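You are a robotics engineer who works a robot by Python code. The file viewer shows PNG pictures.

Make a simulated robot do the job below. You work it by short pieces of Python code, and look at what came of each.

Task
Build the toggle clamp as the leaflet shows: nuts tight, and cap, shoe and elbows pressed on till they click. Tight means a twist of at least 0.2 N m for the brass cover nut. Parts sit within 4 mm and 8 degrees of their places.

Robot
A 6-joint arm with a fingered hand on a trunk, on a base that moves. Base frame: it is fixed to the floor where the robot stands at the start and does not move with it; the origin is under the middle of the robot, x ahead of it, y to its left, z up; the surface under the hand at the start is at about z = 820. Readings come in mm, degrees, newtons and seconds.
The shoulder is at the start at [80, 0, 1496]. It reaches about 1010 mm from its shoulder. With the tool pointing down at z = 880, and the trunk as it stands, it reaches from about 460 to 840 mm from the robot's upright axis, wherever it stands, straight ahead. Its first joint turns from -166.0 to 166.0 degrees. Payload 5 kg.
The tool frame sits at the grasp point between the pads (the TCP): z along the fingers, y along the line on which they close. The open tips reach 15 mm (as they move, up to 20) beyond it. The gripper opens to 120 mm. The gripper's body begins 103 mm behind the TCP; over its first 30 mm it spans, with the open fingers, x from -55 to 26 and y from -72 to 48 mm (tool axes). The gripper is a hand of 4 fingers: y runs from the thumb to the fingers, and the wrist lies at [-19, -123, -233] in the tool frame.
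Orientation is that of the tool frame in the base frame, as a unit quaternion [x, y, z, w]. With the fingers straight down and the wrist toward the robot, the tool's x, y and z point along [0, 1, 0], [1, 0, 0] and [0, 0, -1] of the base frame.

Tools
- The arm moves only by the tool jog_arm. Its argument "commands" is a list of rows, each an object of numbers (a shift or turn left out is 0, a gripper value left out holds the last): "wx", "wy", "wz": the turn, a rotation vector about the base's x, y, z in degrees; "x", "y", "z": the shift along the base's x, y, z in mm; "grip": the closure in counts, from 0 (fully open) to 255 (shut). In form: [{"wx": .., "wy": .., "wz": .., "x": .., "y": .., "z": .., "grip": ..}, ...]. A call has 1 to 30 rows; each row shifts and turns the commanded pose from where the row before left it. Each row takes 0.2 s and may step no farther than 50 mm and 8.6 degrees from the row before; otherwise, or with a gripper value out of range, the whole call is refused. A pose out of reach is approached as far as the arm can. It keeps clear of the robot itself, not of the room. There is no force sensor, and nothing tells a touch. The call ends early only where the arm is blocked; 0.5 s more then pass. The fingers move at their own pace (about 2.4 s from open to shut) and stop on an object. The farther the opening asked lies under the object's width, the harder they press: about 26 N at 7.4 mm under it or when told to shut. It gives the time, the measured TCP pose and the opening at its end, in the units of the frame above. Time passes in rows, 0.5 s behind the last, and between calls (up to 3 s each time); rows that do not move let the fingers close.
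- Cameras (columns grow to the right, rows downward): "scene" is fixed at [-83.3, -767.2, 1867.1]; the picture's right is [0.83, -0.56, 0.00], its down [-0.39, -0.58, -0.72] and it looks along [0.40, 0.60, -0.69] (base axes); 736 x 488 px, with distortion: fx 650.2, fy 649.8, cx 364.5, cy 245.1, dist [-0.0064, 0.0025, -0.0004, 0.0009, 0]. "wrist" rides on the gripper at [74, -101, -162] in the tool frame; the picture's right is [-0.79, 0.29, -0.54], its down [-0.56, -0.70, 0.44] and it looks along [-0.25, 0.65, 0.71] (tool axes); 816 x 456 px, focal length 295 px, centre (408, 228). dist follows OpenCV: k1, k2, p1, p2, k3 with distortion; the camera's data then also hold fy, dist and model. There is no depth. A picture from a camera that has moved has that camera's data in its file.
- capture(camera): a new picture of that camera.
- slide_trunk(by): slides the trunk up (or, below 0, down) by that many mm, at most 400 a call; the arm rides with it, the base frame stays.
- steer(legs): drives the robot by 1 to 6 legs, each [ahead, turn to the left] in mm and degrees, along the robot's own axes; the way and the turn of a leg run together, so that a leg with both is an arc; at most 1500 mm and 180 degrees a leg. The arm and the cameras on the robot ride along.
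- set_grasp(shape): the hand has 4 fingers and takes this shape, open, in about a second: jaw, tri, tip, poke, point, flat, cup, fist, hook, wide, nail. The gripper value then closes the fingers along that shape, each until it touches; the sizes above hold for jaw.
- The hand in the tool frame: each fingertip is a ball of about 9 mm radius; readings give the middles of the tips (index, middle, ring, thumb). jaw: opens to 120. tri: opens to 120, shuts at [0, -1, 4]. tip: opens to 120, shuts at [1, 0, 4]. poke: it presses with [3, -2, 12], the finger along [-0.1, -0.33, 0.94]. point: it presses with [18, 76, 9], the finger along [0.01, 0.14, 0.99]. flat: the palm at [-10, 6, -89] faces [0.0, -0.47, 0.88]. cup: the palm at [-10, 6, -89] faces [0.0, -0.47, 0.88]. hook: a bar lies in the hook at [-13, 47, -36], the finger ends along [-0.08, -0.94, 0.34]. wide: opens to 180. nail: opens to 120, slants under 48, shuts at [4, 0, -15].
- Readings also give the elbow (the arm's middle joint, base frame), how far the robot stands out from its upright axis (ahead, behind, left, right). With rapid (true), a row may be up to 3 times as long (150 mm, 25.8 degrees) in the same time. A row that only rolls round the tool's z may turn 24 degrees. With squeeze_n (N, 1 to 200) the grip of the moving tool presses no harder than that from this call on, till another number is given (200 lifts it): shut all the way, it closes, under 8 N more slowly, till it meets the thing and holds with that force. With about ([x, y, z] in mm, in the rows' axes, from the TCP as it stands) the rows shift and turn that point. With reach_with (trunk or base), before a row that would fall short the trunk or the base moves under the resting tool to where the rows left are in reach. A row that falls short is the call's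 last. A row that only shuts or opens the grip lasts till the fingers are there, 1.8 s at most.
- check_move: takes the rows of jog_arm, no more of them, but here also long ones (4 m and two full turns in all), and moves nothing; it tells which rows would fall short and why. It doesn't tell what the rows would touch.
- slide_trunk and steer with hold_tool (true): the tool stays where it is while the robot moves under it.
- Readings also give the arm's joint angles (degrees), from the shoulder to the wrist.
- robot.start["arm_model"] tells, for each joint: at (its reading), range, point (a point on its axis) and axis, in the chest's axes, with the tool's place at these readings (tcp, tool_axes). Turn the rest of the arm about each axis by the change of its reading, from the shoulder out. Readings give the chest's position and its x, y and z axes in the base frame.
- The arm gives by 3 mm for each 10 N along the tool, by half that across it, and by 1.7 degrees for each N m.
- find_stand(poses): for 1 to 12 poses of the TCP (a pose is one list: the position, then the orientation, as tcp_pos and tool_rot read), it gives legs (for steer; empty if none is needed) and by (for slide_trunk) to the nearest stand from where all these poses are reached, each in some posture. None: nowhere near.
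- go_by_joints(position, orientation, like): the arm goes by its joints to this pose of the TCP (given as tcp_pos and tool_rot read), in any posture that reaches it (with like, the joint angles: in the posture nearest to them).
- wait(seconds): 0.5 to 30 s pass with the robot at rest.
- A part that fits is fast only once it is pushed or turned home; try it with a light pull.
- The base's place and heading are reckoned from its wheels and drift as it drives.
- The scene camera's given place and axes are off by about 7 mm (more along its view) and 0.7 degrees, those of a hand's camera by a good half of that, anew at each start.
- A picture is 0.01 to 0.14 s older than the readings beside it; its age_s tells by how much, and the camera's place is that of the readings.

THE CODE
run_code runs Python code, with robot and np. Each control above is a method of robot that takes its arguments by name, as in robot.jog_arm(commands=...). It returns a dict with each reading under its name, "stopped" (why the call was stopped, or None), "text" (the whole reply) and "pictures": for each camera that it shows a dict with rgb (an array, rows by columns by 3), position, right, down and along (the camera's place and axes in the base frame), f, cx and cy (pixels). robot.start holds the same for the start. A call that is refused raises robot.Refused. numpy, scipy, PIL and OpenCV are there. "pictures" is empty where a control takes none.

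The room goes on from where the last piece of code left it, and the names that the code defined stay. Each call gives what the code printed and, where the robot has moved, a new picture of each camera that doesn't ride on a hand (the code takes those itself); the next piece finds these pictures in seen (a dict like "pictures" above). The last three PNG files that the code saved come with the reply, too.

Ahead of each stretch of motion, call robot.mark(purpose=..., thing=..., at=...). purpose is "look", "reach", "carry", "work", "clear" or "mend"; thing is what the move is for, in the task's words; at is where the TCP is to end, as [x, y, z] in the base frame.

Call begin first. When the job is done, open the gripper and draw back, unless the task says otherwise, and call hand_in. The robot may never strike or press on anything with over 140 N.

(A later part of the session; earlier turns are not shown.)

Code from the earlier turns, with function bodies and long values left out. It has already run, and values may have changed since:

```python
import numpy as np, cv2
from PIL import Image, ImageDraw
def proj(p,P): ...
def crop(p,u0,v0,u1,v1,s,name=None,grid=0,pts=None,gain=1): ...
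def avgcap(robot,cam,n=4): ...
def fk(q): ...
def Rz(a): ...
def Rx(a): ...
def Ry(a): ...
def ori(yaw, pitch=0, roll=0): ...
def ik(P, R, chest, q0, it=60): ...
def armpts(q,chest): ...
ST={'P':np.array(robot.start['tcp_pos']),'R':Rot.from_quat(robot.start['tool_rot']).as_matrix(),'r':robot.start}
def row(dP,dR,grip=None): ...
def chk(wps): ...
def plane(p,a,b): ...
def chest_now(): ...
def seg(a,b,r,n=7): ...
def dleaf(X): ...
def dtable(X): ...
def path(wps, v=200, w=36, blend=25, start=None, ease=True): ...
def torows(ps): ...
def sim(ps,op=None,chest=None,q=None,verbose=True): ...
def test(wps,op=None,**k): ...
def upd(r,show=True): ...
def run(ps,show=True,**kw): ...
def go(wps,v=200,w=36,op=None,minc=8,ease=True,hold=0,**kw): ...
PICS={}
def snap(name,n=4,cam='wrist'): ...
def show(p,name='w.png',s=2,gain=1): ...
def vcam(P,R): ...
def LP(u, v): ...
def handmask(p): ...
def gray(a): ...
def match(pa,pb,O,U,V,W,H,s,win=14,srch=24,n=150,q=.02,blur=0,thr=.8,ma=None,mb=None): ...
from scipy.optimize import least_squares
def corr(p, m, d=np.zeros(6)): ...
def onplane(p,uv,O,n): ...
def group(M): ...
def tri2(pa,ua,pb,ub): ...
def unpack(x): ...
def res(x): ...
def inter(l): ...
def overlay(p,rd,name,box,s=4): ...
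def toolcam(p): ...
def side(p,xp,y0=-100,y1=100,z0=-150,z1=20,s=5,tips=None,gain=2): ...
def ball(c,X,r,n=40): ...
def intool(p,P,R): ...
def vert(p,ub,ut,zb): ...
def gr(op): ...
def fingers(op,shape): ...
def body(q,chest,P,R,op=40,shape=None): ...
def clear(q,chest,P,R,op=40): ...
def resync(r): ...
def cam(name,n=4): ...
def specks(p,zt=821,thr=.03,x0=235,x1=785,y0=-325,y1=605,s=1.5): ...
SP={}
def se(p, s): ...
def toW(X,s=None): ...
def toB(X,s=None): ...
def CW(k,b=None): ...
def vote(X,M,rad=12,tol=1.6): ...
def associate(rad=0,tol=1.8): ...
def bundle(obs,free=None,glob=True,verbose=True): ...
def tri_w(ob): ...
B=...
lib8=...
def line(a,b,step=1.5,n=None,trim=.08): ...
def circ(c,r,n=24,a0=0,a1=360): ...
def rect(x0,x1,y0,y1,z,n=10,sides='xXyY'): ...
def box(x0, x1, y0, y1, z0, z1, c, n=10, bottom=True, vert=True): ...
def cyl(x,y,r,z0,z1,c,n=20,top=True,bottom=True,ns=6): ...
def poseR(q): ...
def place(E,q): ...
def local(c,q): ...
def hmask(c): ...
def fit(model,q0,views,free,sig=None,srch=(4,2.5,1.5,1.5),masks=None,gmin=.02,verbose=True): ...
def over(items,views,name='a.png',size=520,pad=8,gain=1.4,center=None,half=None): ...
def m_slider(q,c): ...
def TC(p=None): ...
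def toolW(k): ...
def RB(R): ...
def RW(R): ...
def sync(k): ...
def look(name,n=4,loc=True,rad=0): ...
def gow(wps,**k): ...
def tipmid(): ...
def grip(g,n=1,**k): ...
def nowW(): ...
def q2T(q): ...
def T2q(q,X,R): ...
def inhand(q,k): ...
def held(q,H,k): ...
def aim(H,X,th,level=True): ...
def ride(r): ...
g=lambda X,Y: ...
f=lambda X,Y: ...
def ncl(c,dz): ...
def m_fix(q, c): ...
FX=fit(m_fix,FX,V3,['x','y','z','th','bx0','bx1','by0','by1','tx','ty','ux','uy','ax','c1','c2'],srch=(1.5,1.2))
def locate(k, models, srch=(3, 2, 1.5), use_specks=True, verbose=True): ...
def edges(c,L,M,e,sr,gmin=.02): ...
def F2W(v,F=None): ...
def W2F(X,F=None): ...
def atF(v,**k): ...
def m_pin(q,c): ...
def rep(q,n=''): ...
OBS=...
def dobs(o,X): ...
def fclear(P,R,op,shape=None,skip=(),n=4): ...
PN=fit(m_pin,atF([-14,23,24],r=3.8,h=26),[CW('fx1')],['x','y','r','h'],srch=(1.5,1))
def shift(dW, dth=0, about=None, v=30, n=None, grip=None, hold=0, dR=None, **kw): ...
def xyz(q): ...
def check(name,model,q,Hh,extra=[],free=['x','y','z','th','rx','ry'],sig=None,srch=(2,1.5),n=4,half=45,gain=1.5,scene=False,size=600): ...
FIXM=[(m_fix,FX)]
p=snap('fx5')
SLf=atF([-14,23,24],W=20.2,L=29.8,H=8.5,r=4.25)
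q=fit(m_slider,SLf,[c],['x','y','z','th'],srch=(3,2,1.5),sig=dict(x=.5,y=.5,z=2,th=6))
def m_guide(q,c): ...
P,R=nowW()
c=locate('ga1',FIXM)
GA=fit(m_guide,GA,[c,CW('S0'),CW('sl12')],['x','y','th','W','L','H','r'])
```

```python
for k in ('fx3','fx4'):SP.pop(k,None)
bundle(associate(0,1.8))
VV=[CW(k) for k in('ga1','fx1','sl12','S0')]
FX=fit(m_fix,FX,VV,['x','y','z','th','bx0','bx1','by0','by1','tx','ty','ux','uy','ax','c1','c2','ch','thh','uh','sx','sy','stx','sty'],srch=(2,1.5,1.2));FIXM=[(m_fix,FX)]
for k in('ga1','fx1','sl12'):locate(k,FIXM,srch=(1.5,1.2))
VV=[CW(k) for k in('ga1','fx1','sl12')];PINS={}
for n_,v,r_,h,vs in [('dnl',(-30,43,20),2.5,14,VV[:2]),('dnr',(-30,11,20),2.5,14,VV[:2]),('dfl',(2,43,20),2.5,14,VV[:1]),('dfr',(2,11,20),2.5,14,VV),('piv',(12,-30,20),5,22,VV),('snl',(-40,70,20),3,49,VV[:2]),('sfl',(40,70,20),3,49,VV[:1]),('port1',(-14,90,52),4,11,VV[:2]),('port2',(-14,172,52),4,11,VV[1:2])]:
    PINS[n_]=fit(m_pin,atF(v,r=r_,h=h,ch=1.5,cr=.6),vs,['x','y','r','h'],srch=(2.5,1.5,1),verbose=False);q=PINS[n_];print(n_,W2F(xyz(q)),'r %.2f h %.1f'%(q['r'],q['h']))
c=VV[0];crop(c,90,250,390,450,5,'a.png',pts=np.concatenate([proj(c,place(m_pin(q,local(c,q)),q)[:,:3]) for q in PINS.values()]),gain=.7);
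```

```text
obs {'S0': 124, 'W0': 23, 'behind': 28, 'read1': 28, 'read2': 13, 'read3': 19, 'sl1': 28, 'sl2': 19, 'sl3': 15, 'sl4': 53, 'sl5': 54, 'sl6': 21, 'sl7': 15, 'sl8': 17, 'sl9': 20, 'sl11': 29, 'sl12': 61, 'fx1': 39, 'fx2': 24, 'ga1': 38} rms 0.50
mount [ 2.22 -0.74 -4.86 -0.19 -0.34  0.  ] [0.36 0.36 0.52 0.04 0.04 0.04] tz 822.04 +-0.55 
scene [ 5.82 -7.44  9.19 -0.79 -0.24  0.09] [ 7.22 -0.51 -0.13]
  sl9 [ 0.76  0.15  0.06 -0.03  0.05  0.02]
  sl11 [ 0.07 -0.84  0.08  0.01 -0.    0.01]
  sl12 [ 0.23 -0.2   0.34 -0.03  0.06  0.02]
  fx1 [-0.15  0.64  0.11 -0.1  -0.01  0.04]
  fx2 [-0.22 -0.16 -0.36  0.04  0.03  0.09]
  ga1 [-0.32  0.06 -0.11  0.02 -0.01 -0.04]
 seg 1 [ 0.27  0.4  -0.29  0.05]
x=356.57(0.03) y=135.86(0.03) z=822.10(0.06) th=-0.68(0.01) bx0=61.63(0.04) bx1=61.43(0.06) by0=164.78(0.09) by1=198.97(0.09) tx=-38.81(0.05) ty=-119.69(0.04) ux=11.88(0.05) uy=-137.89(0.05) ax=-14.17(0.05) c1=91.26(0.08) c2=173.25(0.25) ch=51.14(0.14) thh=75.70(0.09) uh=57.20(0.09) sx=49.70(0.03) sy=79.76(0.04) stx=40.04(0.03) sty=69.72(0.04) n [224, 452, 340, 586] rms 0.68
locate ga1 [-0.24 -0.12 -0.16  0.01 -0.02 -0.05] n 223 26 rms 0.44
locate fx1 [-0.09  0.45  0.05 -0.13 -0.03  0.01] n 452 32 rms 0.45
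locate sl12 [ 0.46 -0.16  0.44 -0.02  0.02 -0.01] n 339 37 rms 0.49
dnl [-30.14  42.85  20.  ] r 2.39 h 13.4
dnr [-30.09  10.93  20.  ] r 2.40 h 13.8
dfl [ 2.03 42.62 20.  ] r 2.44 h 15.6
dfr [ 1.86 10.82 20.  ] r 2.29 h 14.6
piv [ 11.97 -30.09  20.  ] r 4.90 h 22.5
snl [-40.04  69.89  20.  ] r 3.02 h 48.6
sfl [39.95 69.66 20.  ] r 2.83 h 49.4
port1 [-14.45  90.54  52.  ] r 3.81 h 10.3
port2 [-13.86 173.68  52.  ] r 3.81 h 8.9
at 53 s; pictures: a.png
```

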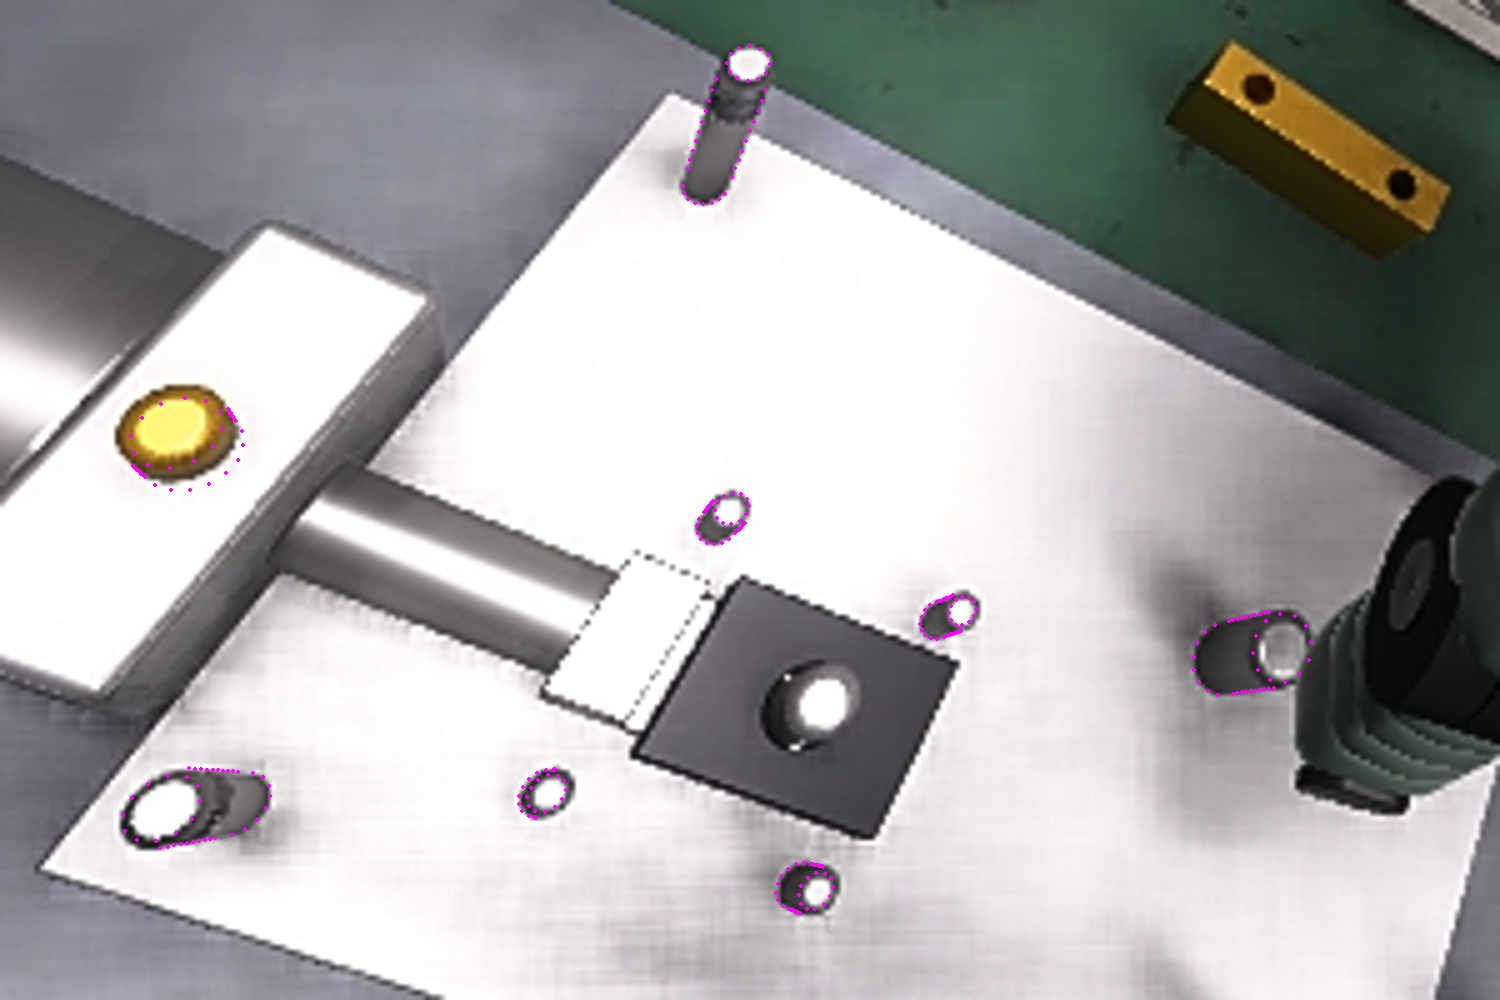

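```python
FX.update(sx=50,sy=80,stx=40,sty=70)
PIN=lambda v,r,h:(m_pin,atF(v,r=r,h=h,ch=1.5,cr=.6))
DOW={(a,b):PIN((a,b,20),2.45,14.2) for a in(-30.05,1.95) for b in(10.9,42.8)};PIV=PIN((12,-30.05,20),4.95,22.3)
FIXM=[(m_fix,FX),PIV]+list(DOW.values())
OBS.update(piv=('c',12,-30,5,42.5),port1=('c',-14,91.5,4,62),slider=('b',-24,-4,7.5,37.5,33.7))
GA=fit(m_guide,dict(GA,W=10,L=49.8,H=21.7,r=2.85,z=B['tz']),[CW('ga1'),CW('sl12')],['x','y','th'])
sync('ga1');TM=np.array([.4,-.5,4.5])
Rg=ori(GA['th']);Cn=xyz(GA)+poseR(GA)@[0,-18.5,18];Pg=Cn-Rg@TM
gow([(Pg+[-8,0,45],Rg,gr(30)),(Pg+[0,0,22],Rg,gr(26)),(Pg,Rg,gr(26))],v=[30,45,45],op=40,hold=0)
c=look('ga2');q=fit(m_guide,GA,[c],['x','y','th']);print(toolW('ga2')[0]-Pg);over([(m_guide,q)],[c],size=500,pad=25)
```

```text
x=451.49(0.04) y=123.16(0.04) th=-5.17(0.16) n [120, 119] rms 0.54
sync [-0.03 -0.54  1.19] [-0.05  0.14  0.05]
sim rows 13 ikerr 0.0 {'leaf': (10, 'fing', 12), 'wall': (267, 'fing', 9), 'table': (97, 'hand', 12), 'q2': (26, 'col', 0)} q [-14.4    1.8    0.   103.85 -12.34 -70.7   19.99]
t 56.3 tcp [450.  104.8 843. ] err [-0.01  0.95 -1.82] [-0.24  0.09 -0.04] open 26.6 q [-14.5, 1.8, 0.0, 103.6, -12.7, -70.5, 20.2] chest [-131.1, -0.6, 1429.1]  
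obs {'ga2': 15} rms 0.50
  ga2 [ 0.83 -0.25  0.34  0.05  0.1   0.02]
 seg 1 [ 0.26  0.44 -0.27  0.04]
x=450.91(0.04) y=123.66(0.04) th=-5.23(0.17) n [109] rms 0.55
[-0.84  0.99 -0.95]
at 56 s; pictures: scene, a.png
```

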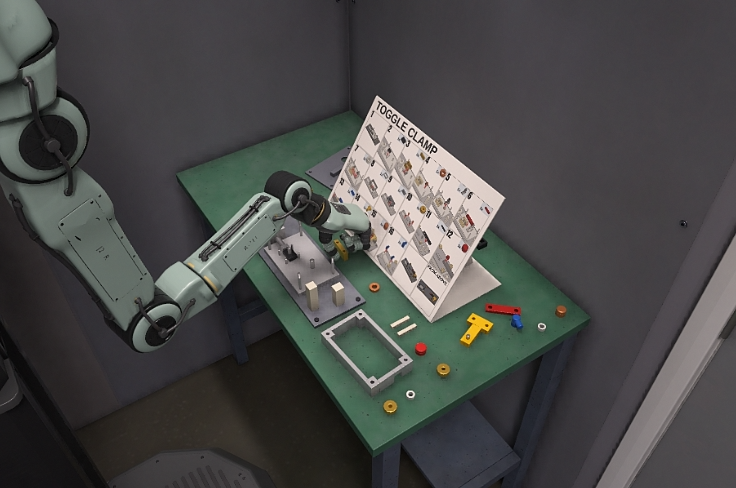

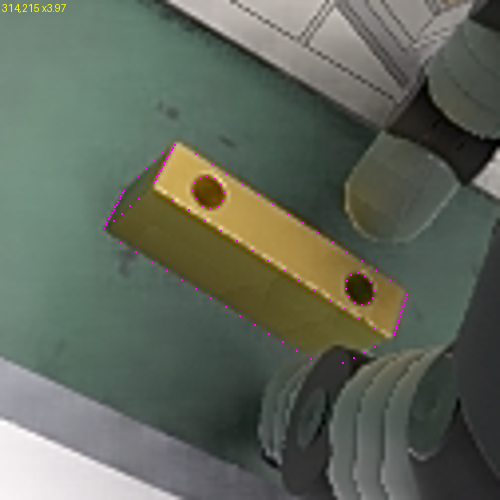

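```python
shift([.2,-.6,1],n=1);grip(255,squeeze_n=18)
c=look('ga3');c=locate('ga3',FIXM,verbose=False);q=fit(m_guide,q,[c],['x','y','th','ry'],srch=(3,2,1.5));H=inhand(q,'ga3');print(H[0])
robot.mark(purpose='carry',thing='brass guide',at=list(toB(F2W([2,8,50]))))
shift([0,0,14],v=35)
q1=check('ga4',m_guide,q,H,sig=dict(x=1,y=1,z=1,th=3,rx=6,ry=3),srch=(4,3,2,1.5));print(inhand(q1,'ga4')[0])
```

```text
t 56.7 tcp [449.8 105.2 845.5] err [-0.41  1.95 -0.32] [-0.24  0.09 -0.04] open 26.6 q [-14.6, 1.8, 0.0, 103.8, -12.6, -70.7, 20.2] chest [-131.1, -0.6, 1429.0]  
t 58.4 tcp [449.8 105.1 845.3] err [-0.41  1.85 -0.52] [-0.24  0.09 -0.04] open 5.0 q [-14.6, 1.8, 0.0, 103.7, -12.7, -70.6, 20.2] chest [-131.0, -0.6, 1429.0]  
tips [3.8, 11.6, 4.2] [-0.9, -11.2, 2.9]
obs {'ga3': 22} rms 0.53
  ga3 [ 0.3  -0.55 -0.43  0.07  0.04 -0.06]
 seg 1 [ 0.3   0.44 -0.25  0.04]
Traceback (most recent call last):
  File "code58", line 3, in <module>
    c=look('ga3');c=locate('ga3',FIXM,verbose=False);q=fit(m_guide,q,[c],['x','y','th','ry'],srch=(3,2,1.5));H=inhand(q,'ga3');print(H[0])
                                                       ~~~^^^^^^^^^^^^^^^^^^^^^^^^^^^^^^^^^^^^^^^^^^^^^^^^^^
KeyError: 'ry'
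at 58 s; pictures: scene
```

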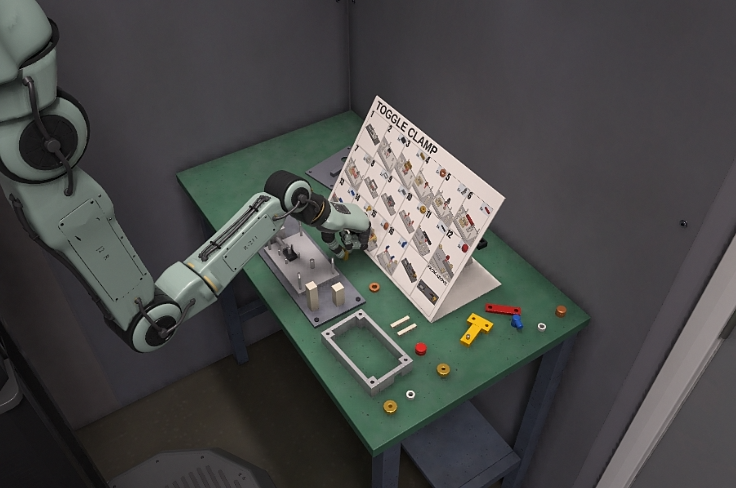

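```python
lib8=lib8.replace("q=dict(q0);sig=sig or {}","q0=dict(dict(th=0,rx=0,ry=0),**q0);q=dict(q0);sig=sig or {}");open('lib8.py','w').write(lib8);exec(lib8)
c=CW('ga3');over([(m_guide,q)],[c],size=600,pad=25)
```

```text
at 58 s; pictures: a.png
```

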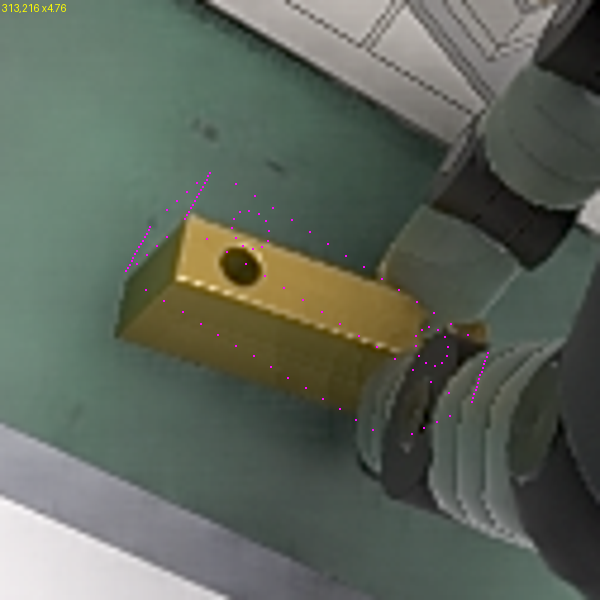

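```python
lib14=r'''
def pnp(c,pts,uvs,q0,free,sig=None,crop_=None):
    q0=dict(dict(th=0,rx=0,ry=0),**q0);sig=sig or {};uvs=np.array(uvs,float)
    if crop_ is not None:uvs=uvs/crop_[2]+np.array(crop_[:2])-.5
    def f(x):
        q=dict(q0,**dict(zip(free,x)));return np.r_[(proj(c,np.array(pts,float)@poseR(q).T+xyz(q))-uvs).ravel(),[(q[k]-q0[k])/sig.get(k,50) for k in free]]
    s=least_squares(f,[q0[k] for k in free]);print('pnp',dict(zip(free,s.x.round(1).tolist())),np.abs(s.fun).max().round(1));return dict(q0,**dict(zip(free,map(float,s.x))))
def search(model,q0,c,grid,top=1):
    # coarse search over a grid of offsets for the best edge score
    import itertools
    L=np.sqrt(c['rgb'].astype(np.float32)/255+.01);L=cv2.GaussianBlur(L,(0,0),.9);gx=cv2.Sobel(L,cv2.CV_32F,1,0)/8;gy=cv2.Sobel(L,cv2.CV_32F,0,1)/8;M=hmask(c)
    q0=dict(dict(th=0,rx=0,ry=0),**q0);E0=model(q0,local(c,q0));best=(-1,None);ks=list(grid)
    for v in itertools.product(*grid.values()):
        q=dict(q0,**{k:q0[k]+d for k,d in zip(ks,v)});e=place(E0,q);uv=proj(c,e[:,:3]);t=proj(c,e[:,:3]+.1*e[:,3:])-uv;t/=np.linalg.norm(t,axis=1,keepdims=True)+1e-9
        i=np.clip(np.round(uv).astype(int),0,[M.shape[1]-1,M.shape[0]-1]);g=np.linalg.norm(-gx[i[:,1],i[:,0]]*t[:,1:]+gy[i[:,1],i[:,0]]*t[:,:1],axis=1)
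        s=np.where(M[i[:,1],i[:,0]]==0,np.minimum(g,.04),.012).sum()
        if s>best[0]:best=(s,q)
    return best[1]
rg=lambda a,s=1:np.arange(-a,a+1e-6,s)
'''
open('lib14.py','w').write(lib14);exec(lib14)
q=pnp(c,[(0,16,21.7),(-5,24.9,0),(-5,24.9,21.7),(5,24.9,21.7)],[(241,266),(115,335),(178,278),(190,214)],q,['x','y','th'],crop_=(313,216,4.76))
q=fit(m_guide,q,[c],['x','y','th','ry'],srch=(2,1.5));H=inhand(q,'ga3');print(H[0])
robot.mark(purpose='carry',thing='brass guide',at=list(toB(F2W([2,8,50]))))
shift([0,0,14],v=35)
q1=check('ga4',m_guide,q,H,sig=dict(x=1,y=1,z=1,th=3,rx=6,ry=3),srch=(4,3,2,1.5));print(inhand(q1,'ga4')[0])
```

```text
pnp {'x': 449.6, 'y': 123.2, 'th': 10.8} 1.0
x=447.48(0.10) y=122.92(0.04) th=9.12(0.22) ry=4.20(0.29) n [83] rms 0.45
[17.61 -4.   22.43]
t 59.3 tcp [451.7 104.4 858.9] err [ 1.49  1.15 -0.92] [-0.16  0.01 -0.04] open 4.1 q [-14.5, 2.2, 0.0, 105.8, -12.4, -73.0, 19.5] chest [-130.8, -0.5, 1429.0]  
locate ga4 [ 0.1   0.59  0.22 -0.12 -0.09 -0.11] n 229 10 rms 0.60
held F [ 91.78 -12.35  14.75] th 9.8 rx 0.1 ry 4.3
x=448.34(0.28) y=122.08(0.16) z=836.52(0.59) th=7.96(0.26) rx=-2.08(0.25) ry=4.19(0.32) n [84] rms 0.49
seen F [ 91.92 -12.69  14.41] th 8.6 rx -2.1 ry 4.2
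[17.29 -3.83 22.77]
at 59 s; pictures: scene, a.png
```

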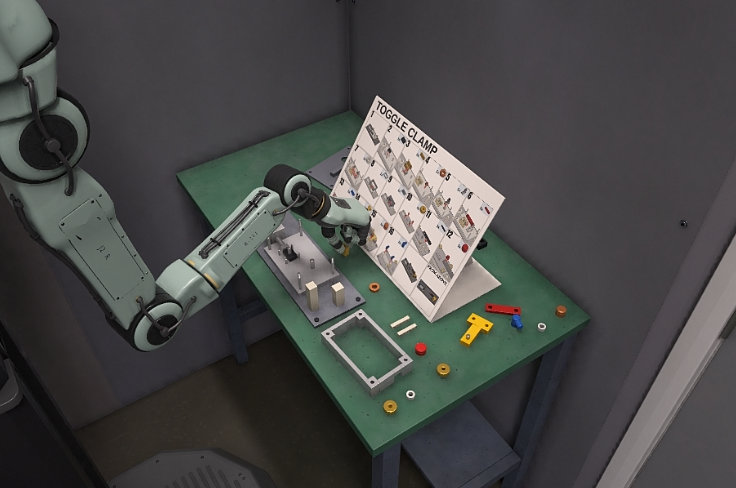

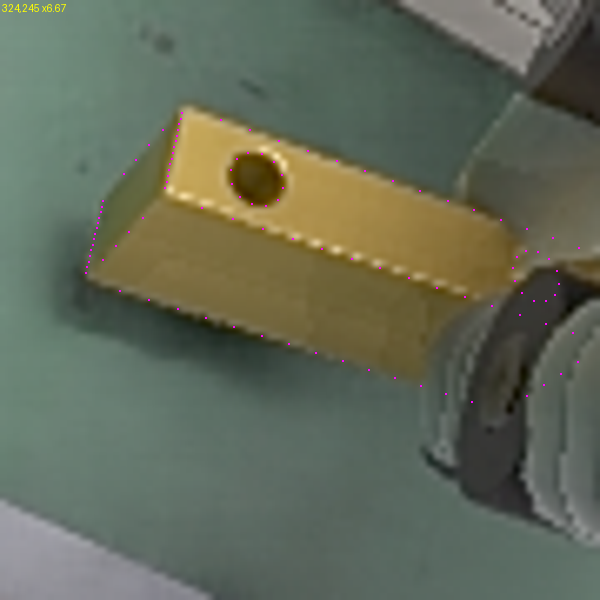

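```python
H=inhand(q1,'ga4');q=q1;sync('ga4')
for z in(39,30,27,24):
    P,R=aim(H,F2W([1.95,26.85,z]),FX['th']);print(z,fclear(P,R,5,skip=()),fclear(P,R,16)[:2])
P,R=aim(H,F2W([1.95,26.85,39]),FX['th']);P0,R0_=nowW()
gow([(P0+[-4,0,38],R0_),(P+[12,0,18],R),(P,R)],v=[100,120,50],op=6,hold=1)
q=check('ga5',m_guide,q,H,[DOW[(1.95,10.9)],DOW[(1.95,42.8)]],sig=dict(x=.5,y=.5,z=.3,th=2,rx=3,ry=2),half=55,size=700)
```

```text
sync [ 0.15  0.9  -0.22] [-0.23  0.17  0.02]
39 [(1.6, 'thb2', 'spin'), (14.2, 'thb2', 'slider'), (15.8, 'idx2', 'dow+1-1'), (19.3, 'thb2', 'dow-1-1')] [(0.4, 'thb2', 'spin'), (13.9, 'thb2', 'slider')]
30 [(-2.6, 'thb2', 'spin'), (5.2, 'thb2', 'slider'), (7.5, 'idx2', 'dow+1-1'), (12.6, 'thb2', 'dow-1-1')] [(-2.7, 'thb2', 'spin'), (4.9, 'thb2', 'slider')]
27 [(-3.3, 'thb2', 'spin'), (2.2, 'thb2', 'slider'), (5.0, 'idx2', 'dow+1-1'), (10.8, 'thb2', 'dow-1-1')] [(-2.9, 'thb2', 'spin'), (1.9, 'thb2', 'slider')]
24 [(-3.8, 'thb2', 'spin'), (-0.8, 'thb2', 'slider'), (2.7, 'idx2', 'dow+1-1'), (9.0, 'thb2', 'dow-1-1')] [(-2.9, 'thb2', 'spin'), (-1.1, 'thb2', 'slider')]
sim rows 11 ikerr 0.0 {'leaf': (30, 'fing', 0), 'wall': (277, 'fing', 0), 'table': (117, 'hand', 0), 'q2': (16, 'col', 8)} q [-28.94  -8.99   0.   120.13 -24.88 -78.79  41.31]
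t 61.8 tcp [355.8 143.7 883.7] err [-0.81 -0.17  0.24] [ 0.18 -0.39 -0.13] open 4.0 q [-28.8, -9.3, 0.0, 120.1, -24.9, -78.1, 41.5] chest [-131.0, -0.6, 1429.0]  
locate ga5 [-0.04  0.67  0.96  0.05 -0.05 -0.08] n 557 23 rms 0.66
held F [ 1.68 26.08 38.52] th 0.0 rx 0.2 ry -0.3
x=359.10(0.23) y=161.55(0.13) z=860.76(0.28) th=-1.91(0.48) rx=-1.26(0.35) ry=-0.53(0.56) n [56] rms 1.09
seen F [ 2.23 25.71 38.66] th -1.2 rx -1.3 ry -0.5
at 62 s; pictures: scene, a.png
```

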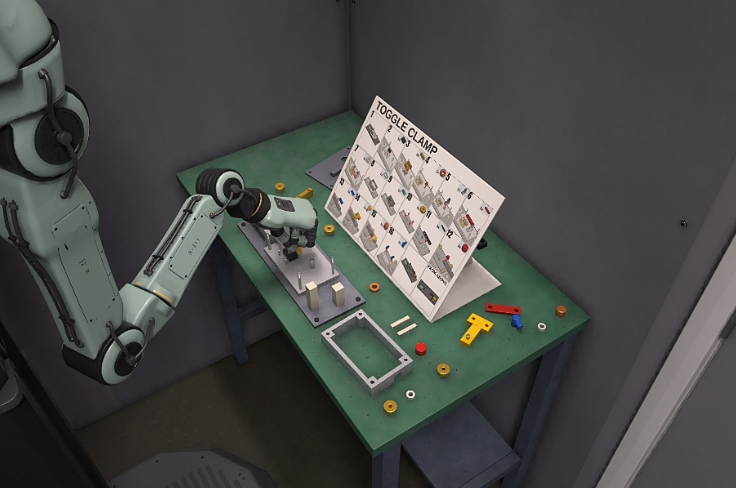

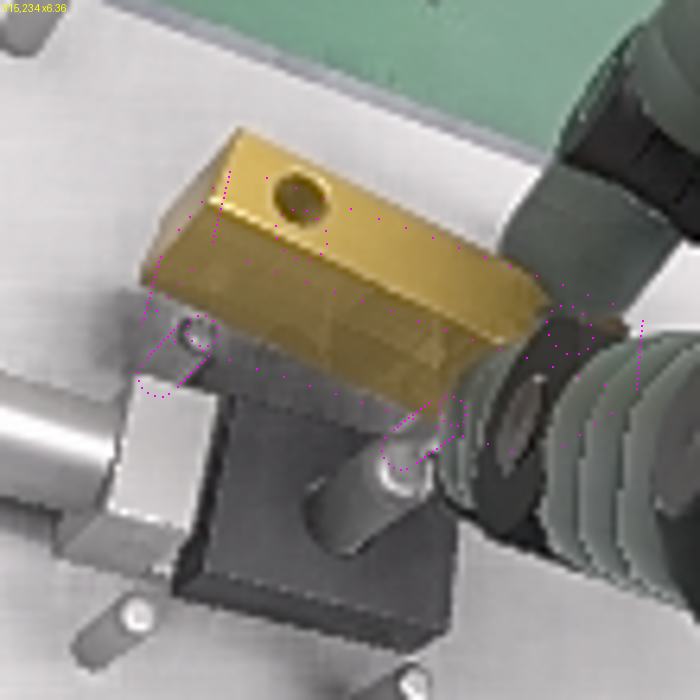

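```python
c=CW('ga5');q0=held(q,H,'ga5')
q=pnp(c,[(0,16,21.7),(-5,24.9,0),(-5,24.9,21.7),(5,24.9,21.7)],[(301,198),(140,280),(210,203),(238,127)],q0,['x','y','z','th','rx','ry'],sig=dict(z=1,ry=3,rx=5),crop_=(315,234,6.36))
q=fit(m_guide,q,[c],['x','y','z','th','rx','ry'],srch=(3,2,1.5),sig=dict(z=.6));rep(q);print(inhand(q,'ga5')[0],H[0],ST['r']['fingertips'])
over([(m_guide,q)],[c],size=600,pad=25)
a=np.concatenate([PICS[k]['rgb'][225:345,320:460] for k in('ga3','ga4','ga5')],1);crop(a,0,0,420,120,3.8,'b.png',gain=1.4);
```

```text
pnp {'x': 362.3, 'y': 162.7, 'z': 860.5, 'th': -6.8, 'rx': -0.3, 'ry': -1.7} 0.5
x=361.76(0.30) y=162.92(0.15) z=860.01(0.53) th=-8.07(0.29) rx=0.71(0.23) ry=-1.52(0.33) n [83] rms 0.58
 F [ 4.87 27.11 37.91] th -7.4 rx 0.7 ry -1.5
[18.97 -1.   23.65] [17.29 -3.83 22.77] [[3.8, 11.6, 4.2], [-10.6, -2.6, -69.7], [-33.3, -5.3, -78.3], [2.4, -12.0, 2.4]]
at 62 s; pictures: a.png, b.png
```

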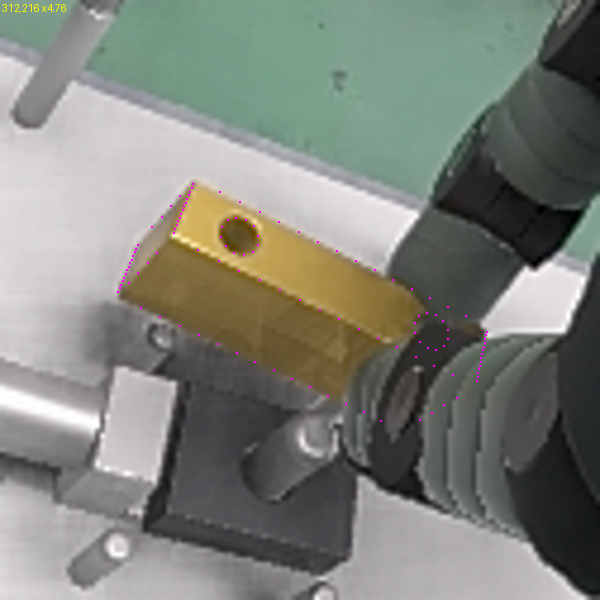

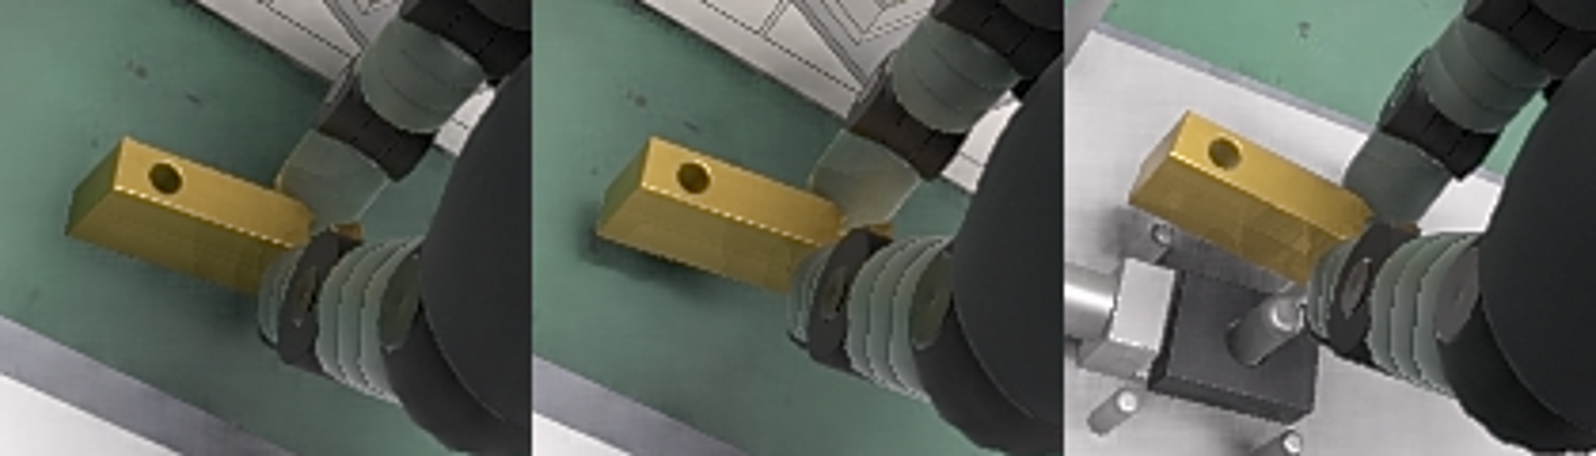

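```python
def correct(q,vF,thF=0,level=True,v=25,hold=1,**kw):
    Rt=Rz(FX['th']+thF) if level else Rz(FX['th']+thF-q['th'])@poseR(q)
    return shift(F2W(vF)-xyz(q),dR=Rt@poseR(q).T,about=xyz(q),v=v,hold=hold,**kw)
def check2(name,model,q,Hh,extra=[],grid=None,**k):
    return check(name,model,q,Hh,extra,**k)
H=inhand(q,'ga5');correct(q,[1.95,26.85,35.8])
DD=[DOW[(1.95,10.9)],DOW[(1.95,42.8)]]
q=check('ga6',m_guide,q,H,DD,sig=dict(x=1,y=1,z=.3,th=4,rx=3,ry=2),half=55,size=600,srch=(4,3,2,1.5));print(ST['r']['fingertips'])
```

```text
t 62.8 tcp [357.4 144.5 880.5] err [ 0.65  1.05 -1.14] [ 0.34 -0.33 -0.35] open 4.0 q [-25.5, -9.4, 0.0, 120.5, -18.7, -76.3, 31.6] chest [-131.1, -0.5, 1429.0]  
locate ga6 [-0.38  1.    0.84  0.09 -0.15  0.01] n 587 19 rms 0.71
held F [ 2.58 26.92 35.76] th -0.2 rx 0.1 ry -0.0
x=359.20(0.19) y=162.78(0.09) z=857.77(0.29) th=-1.29(0.29) rx=0.23(0.23) ry=0.73(0.32) n [83] rms 0.61
seen F [ 2.31 26.94 35.67] th -0.6 rx 0.2 ry 0.7
[[3.8, 11.6, 4.2], [-10.6, -2.6, -69.7], [-33.3, -5.3, -78.3], [2.4, -12.0, 2.4]]
at 63 s; pictures: scene, a.png
```

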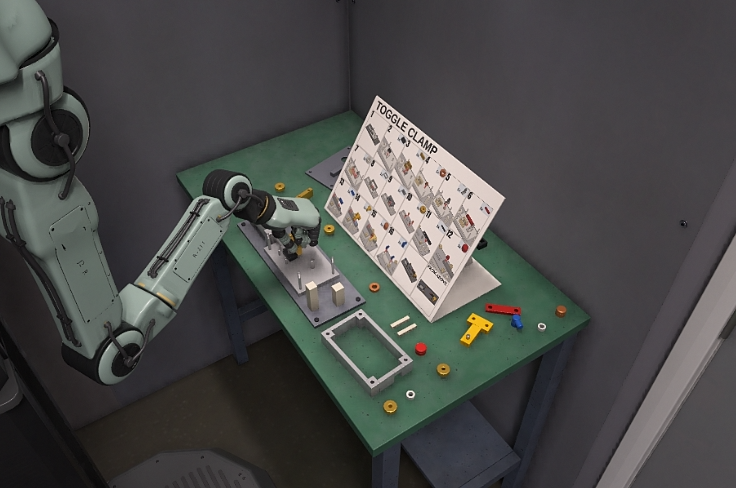

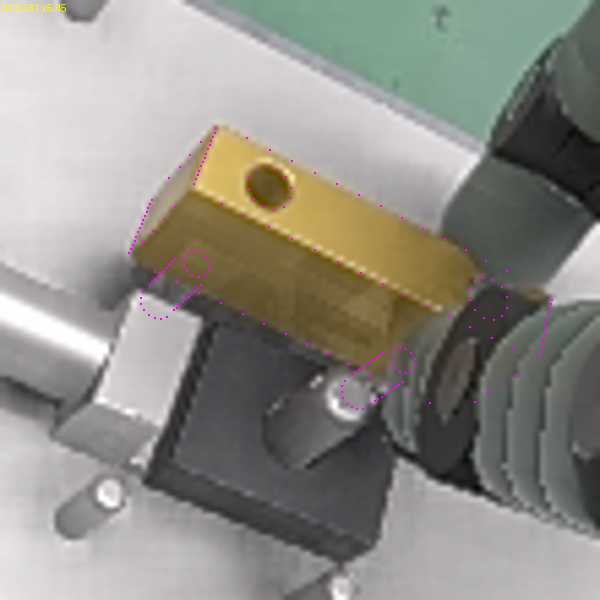

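```python
H=inhand(q,'ga6');correct(q,[1.95,26.85,34.5],level=False,hold=0);shift([0,0,-8],v=16)
q=check('ga7',m_guide,q,H,DD,sig=dict(x=1,y=1,z=1,th=4,rx=4,ry=3),half=55,size=600,srch=(4,3,2,1.5));print(ST['r']['fingertips'])
```

```text
t 63.3 tcp [357.  143.1 879.9] err [ 0.41 -0.23 -0.58] [ 0.26 -0.25 -0.38] open 4.0 q [-25.5, -9.5, 0.0, 120.4, -18.5, -75.9, 31.2] chest [-131.0, -0.6, 1429.0]  
t 64.2 tcp [358.2 144.8 876.7] err [1.61 1.47 4.22] [ 0.39 -0.74 -0.39] open 4.7 q [-25.3, -9.7, 0.0, 119.8, -18.4, -74.9, 31.3] chest [-131.8, 0.5, 1429.3]  
locate ga7 [ 0.49  0.61 -0.75  0.02 -0.07 -0.23] n 567 21 rms 0.68
held F [ 2.55 27.44 31.63] th -0.1 rx 0.3 ry 0.4
x=359.55(0.36) y=163.22(0.14) z=853.40(0.64) th=-0.67(0.30) rx=0.85(0.24) ry=3.01(0.37) n [81] rms 0.56
seen F [ 2.65 27.39 31.3 ] th 0.0 rx 0.8 ry 3.0
[[3.8, 11.6, 4.2], [-10.6, -2.6, -69.7], [-33.3, -5.3, -78.3], [1.9, -10.8, 3.0]]
at 64 s; pictures: scene, a.png
```

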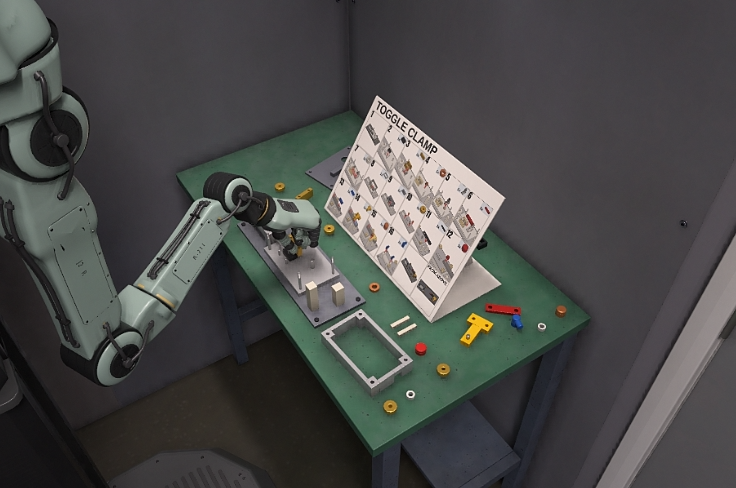

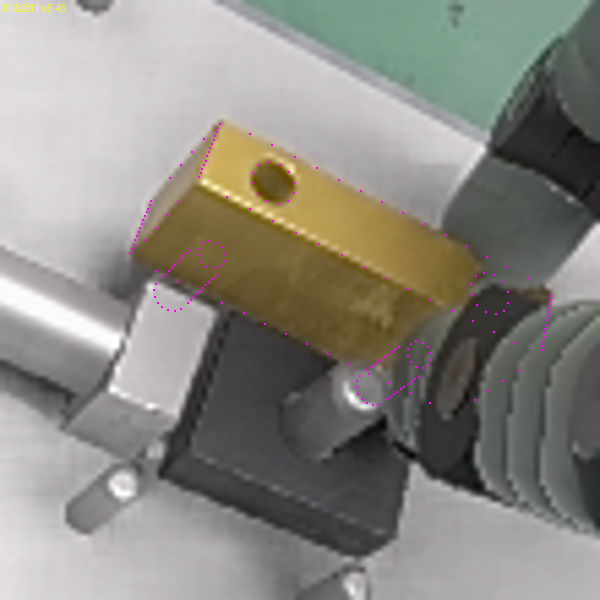

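```python
s=corr(avgcap(robot,'scene',16),B['scene']);c=CW('ga7')
ms=np.zeros((488,736),np.uint8)
crop(s,280,230,320,270,15,'b.png',gain=1.2,pts=proj(s,place(m_guide(q,local(s,q)),q)[:,:3]))
crop(c,335,250,415,320,10,'a.png',gain=1.3)
for zz in(31,32.5,34):
    qq=fit(m_guide,dict(q,z=FX['z']+zz),[c],['x','y','th','rx','ry'],srch=(3,2,1.5));rep(qq);print(inhand(qq,'ga7')[0])
```

```text
x=359.68(0.11) y=163.17(0.08) th=-0.78(0.30) rx=0.91(0.23) ry=3.06(0.34) n [81] rms 0.52
 F [ 2.79 27.34 31.  ] th -0.1 rx 0.9 ry 3.1
[18.87 -1.05 24.37]
x=358.89(0.12) y=163.43(0.08) th=-0.80(0.31) rx=0.73(0.23) ry=2.69(0.34) n [81] rms 0.64
 F [ 1.99 27.59 32.5 ] th -0.1 rx 0.7 ry 2.7
[19.11 -1.8  22.84]
x=358.11(0.11) y=163.68(0.08) th=-0.86(0.30) rx=0.56(0.23) ry=2.26(0.34) n [82] rms 0.69
 F [ 1.21 27.83 34.  ] th -0.2 rx 0.6 ry 2.3
[19.33 -2.53 21.32]
at 64 s; pictures: b.png, a.png
```

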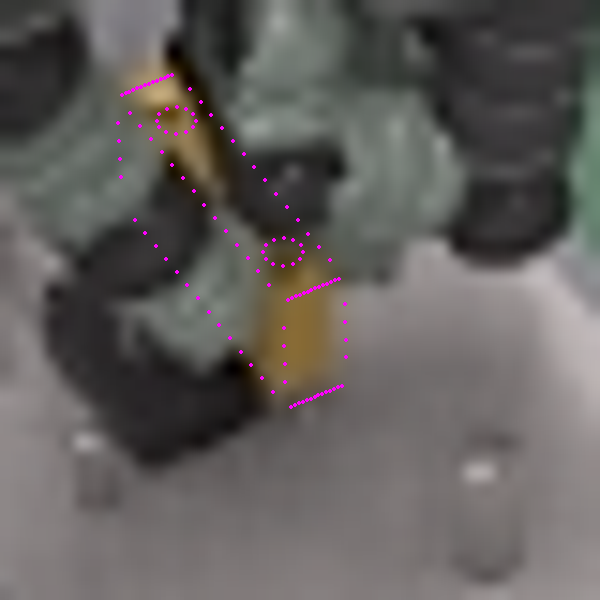

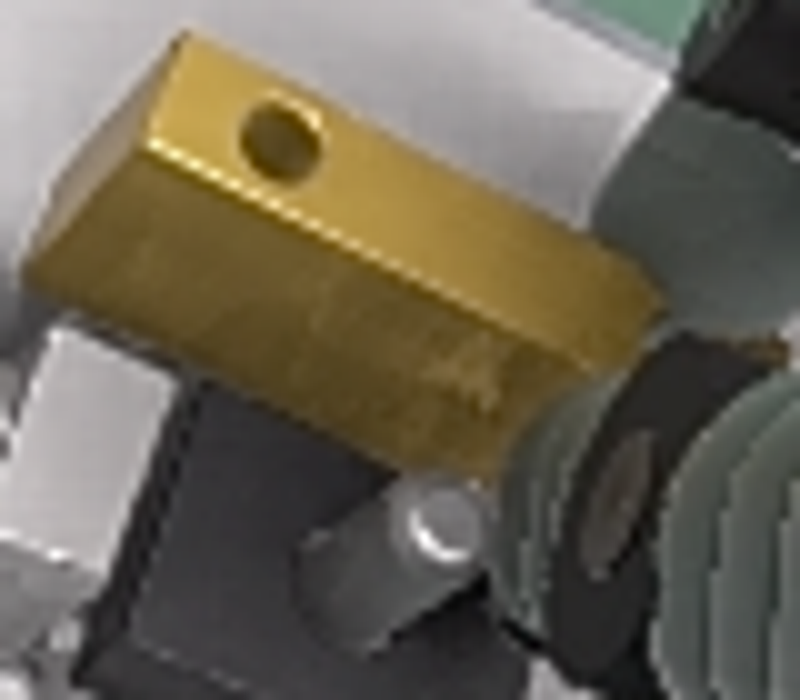

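```python
robot.mark(purpose='mend',thing='brass guide',at=list(toB(F2W([2,8,50]))))
shift([0,0,9],v=25,hold=1)
H=(np.array([19.1,-2,22.3]),H[1])
q=check('ga8',m_guide,q,H,DD,free=['x','y','th','rx','ry'],sig=dict(x=2,y=2,th=4,rx=4,ry=3),half=55,size=600,srch=(4,3,2,1.5));print(inhand(q,'ga8')[0],ST['r']['fingertips'])
c=CW('ga8')
for n_,(m,qq) in [('dnl',DOW[(-30.05,42.8)]),('dnr',DOW[(-30.05,10.9)]),('spin',(m_pin,atF([-14.1,22.8,34],r=3.9,h=15.5,ch=1.5,cr=1)))]:
    r_=fit(m,qq,[c],['x','y'],srch=(2,1.2),verbose=False);rep(r_,n_)
```

```text
t 64.9 tcp [357.  144.2 879.8] err [ 0.41  0.87 -1.68] [ 0.1  -0.24 -0.39] open 5.0 q [-25.3, -9.5, 0.0, 120.5, -18.4, -76.0, 31.0] chest [-130.9, 0.4, 1429.4]  
locate ga8 [-0.19  0.84  0.36  0.04 -0.08 -0.11] n 571 14 rms 0.69
held F [ 0.87 26.87 36.37] th -0.1 rx 0.2 ry 0.7
x=359.28(0.10) y=163.44(0.08) th=-6.20(0.32) rx=-0.19(0.27) ry=2.84(0.33) n [83] rms 0.81
seen F [ 2.38 27.61 36.37] th -5.5 rx -0.2 ry 2.8
[19.97 -0.56 22.39] [[3.8, 11.6, 4.2], [-10.6, -2.6, -69.7], [-33.3, -5.3, -78.3], [3.3, -10.9, 2.8]]
dnl F [-29.84  42.79  20.  ] th 0.0 rx 0.0 ry 0.0
dnr F [-29.84  10.84  20.  ] th 0.0 rx 0.0 ry 0.0
spin F [-14.13  22.83  34.  ] th 0.0 rx 0.0 ry 0.0
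at 65 s; pictures: scene, a.png
```

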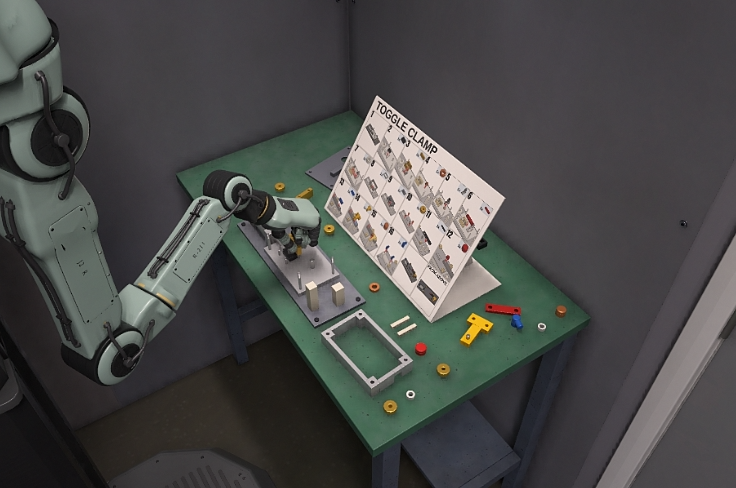

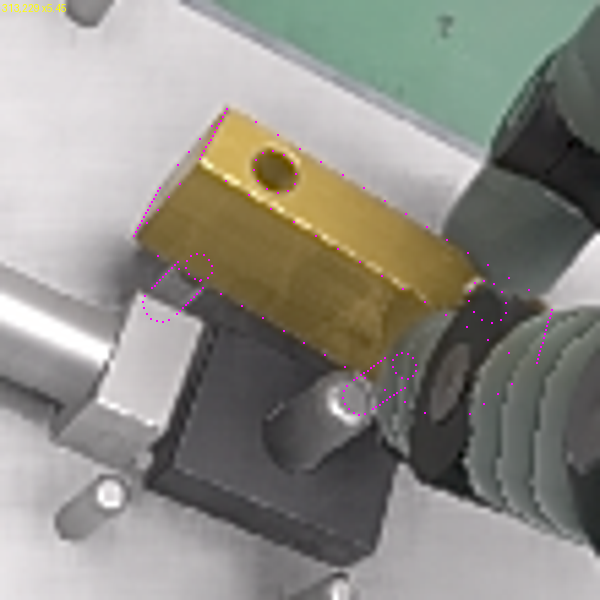

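```python
for k in('ga6','ga7','ga8'):
    P,R=toolW(k);t=np.array(PICS[k]['read']['fingertips']);T=W2F(P+R@t[3]);I=W2F(P+R@t[0])
    print(k,'thumb',T,'index',I,'to pin axis',np.hypot(T[0]+14.1,T[1]-22.8),'yaw',np.degrees(np.arctan2(R[1,1],R[0,1])))
q=fit(m_guide,q,[CW('ga8')],['x','y','z','th','rx','ry'],srch=(2,1.5),sig=dict(z=3));rep(q);print(inhand(q,'ga8')[0])
ims=[]
for k in('ga7','ga8'):
    tc=TC(PICS[k]);t=np.array(PICS[k]['read']['fingertips']);ims.append(crop(tc,365,245,435,325,9,gain=1.6,pts=np.r_[ball(tc,t[0],9),ball(tc,t[3],10)]))
M=Image.new('RGB',(1260,720));M.paste(ims[0],(0,0));M.paste(ims[1],(630,0));M.save('a.png')
```

```text
ga6 thumb [-10.97  10.85  55.91] index [12.71  9.87 55.1 ] to pin axis 12.350090181779931 yaw -6.599683198347578
ga7 thumb [-9.51 10.61 51.21] index [13.   10.43 51.09] to pin axis 13.025875237458342 yaw -6.087089882262898
ga8 thumb [-10.31  11.34  54.89] index [12.18  9.75 54.42] to pin axis 12.0756650649381 yaw -6.106964430247239
x=360.51(0.53) y=163.09(0.18) z=856.28(0.93) th=-6.08(0.31) rx=0.22(0.27) ry=3.34(0.41) n [81] rms 0.62
 F [ 3.61 27.27 34.17] th -5.4 rx 0.2 ry 3.3
[19.66  0.6  24.63]
at 65 s; pictures: a.png
```

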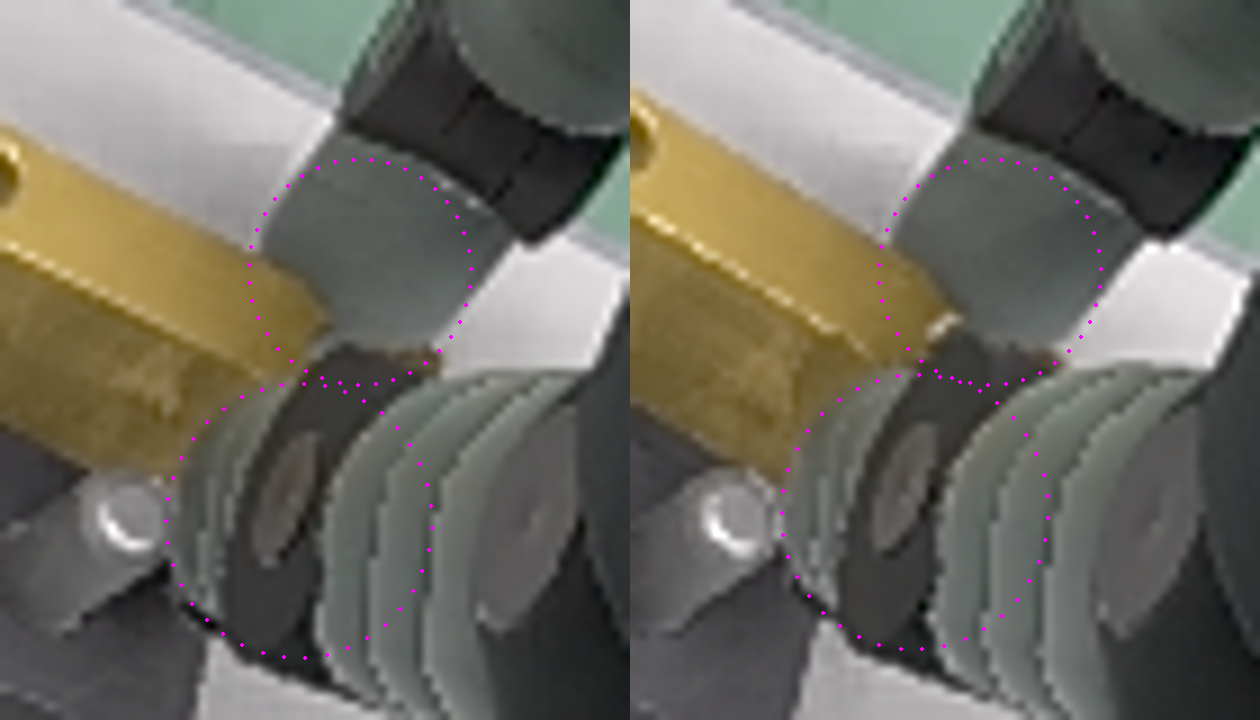

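```python
H=inhand(q,'ga8')
shift([0,0,1.5],n=1);q=dict(q,z=q['z']+1.5)
correct(q,[1.95,26.85,35.6])
q=check('ga9',m_guide,q,H,DD,sig=dict(x=2,y=2,z=1,th=4,rx=4,ry=3),half=55,size=500,srch=(4,3,2,1.5));print(inhand(q,'ga9')[0],ST['r']['fingertips'])
P,R=toolW('ga9');print(W2F(P+R@np.array(ST['r']['fingertips'][3])))
```

```text
t 65.4 tcp [356.6 144.1 881.4] err [ 0.01  0.77 -1.58] [ 0.33 -0.49 -0.38] open 5.0 q [-25.3, -9.4, 0.0, 120.7, -18.3, -76.3, 30.9] chest [-130.8, 0.4, 1429.4]  
t 66.2 tcp [355.  143.1 881.6] err [-0.3   0.3  -1.24] [ 0.03 -0.47 -0.41] open 4.9 q [-24.5, -12.1, 0.0, 121.8, -16.6, -70.1, 25.8] chest [-130.9, 0.3, 1429.4]  
locate ga9 [-0.05  0.86 -0.67 -0.19 -0.06 -0.01] n 565 6 rms 0.68
held F [ 1.21 27.12 36.51] th -0.1 rx -0.2 ry 0.0
x=358.21(0.41) y=162.70(0.11) z=858.12(0.62) th=0.27(0.31) rx=-0.02(0.25) ry=-0.44(0.36) n [84] rms 0.71
seen F [ 1.32 26.85 36.01] th 0.9 rx -0.0 ry -0.4
[19.38  0.67 25.13] [[3.8, 11.6, 4.2], [-10.6, -2.6, -69.7], [-33.3, -5.3, -78.3], [3.6, -11.3, 3.0]]
[-12.74  10.43  56.37]
at 66 s; pictures: scene, a.png
```

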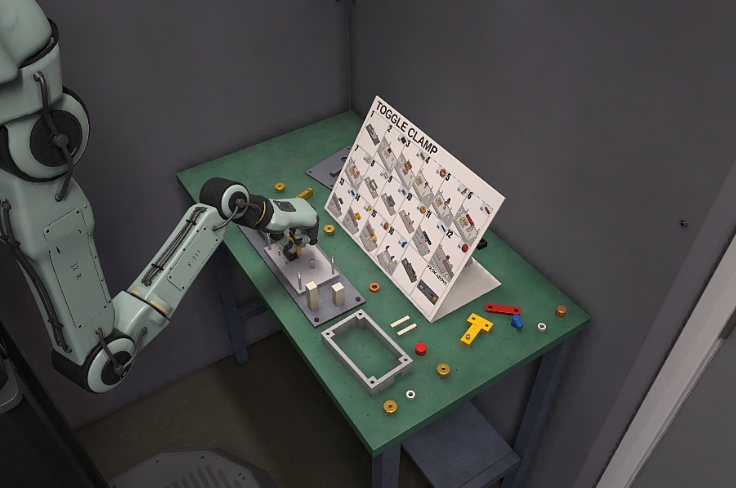

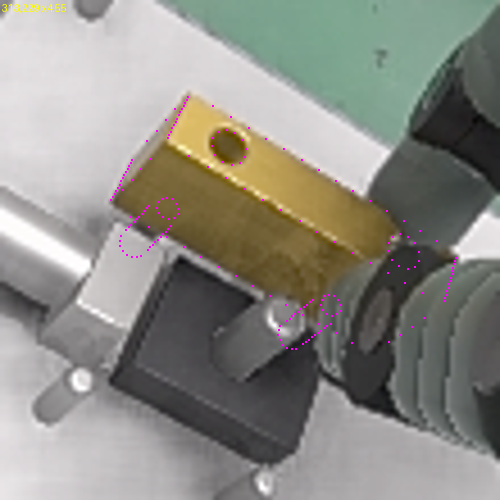

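```python
lib8=lib8.replace("Ls=[np.sqrt(c['rgb'].astype(np.float32)/255+.01) for c in views]","Ls=[tone(c) for c in views]")+"\nGAM=.5\ndef tone(c):\n    a=c['rgb'].astype(np.float32)/255+.01\n    if GAM==.5:return np.sqrt(a)\n    m=cv2.GaussianBlur(a.mean(2),(0,0),4)[...,None];return a**GAM/m**(GAM-.5)*(.5/GAM)\n"
open('lib8.py','w').write(lib8);exec(lib8)
qs={'ga9':q}
q3=held(q,(np.array([17.61,-4,22.43]),H[1]),'ga3');q3.update(x=447.48,y=122.92,z=B['tz']+.3,th=9.12,rx=0,ry=4.2)
for GAM in(.5,1,2.2):
    for k,qq in(('ga3',q3),('ga9',q)):
        r_=fit(m_guide,qq,[CW(k)],['x','y','z','th','rx','ry'],srch=(2,1.5,1.2),sig=dict(z=10),verbose=False);print(GAM,k,inhand(r_,k)[0],W2F(xyz(r_)),round(r_['th'],1),round(r_['ry'],1))
```

```text
0.5 ga3 [17.32 -3.42 23.58] [ 91.61 -12.2   -1.21] 9.1 4.4
0.5 ga9 [19.26  1.02 25.97] [ 1.75 26.76 35.21] -0.0 -0.2
1 ga3 [17.35 -3.53 23.48] [ 91.51 -12.17  -1.12] 9.0 4.5
1 ga9 [19.38  0.61 25.2 ] [ 1.28 26.86 35.94] 0.2 -0.3
2.2 ga3 [17.33 -3.48 23.66] [ 91.55 -12.19  -1.29] 9.0 4.5
2.2 ga9 [19.5   0.27 24.72] [ 0.88 26.96 36.39] 0.3 -0.1
at 66 s; pictures: none, as the robot has not moved
```

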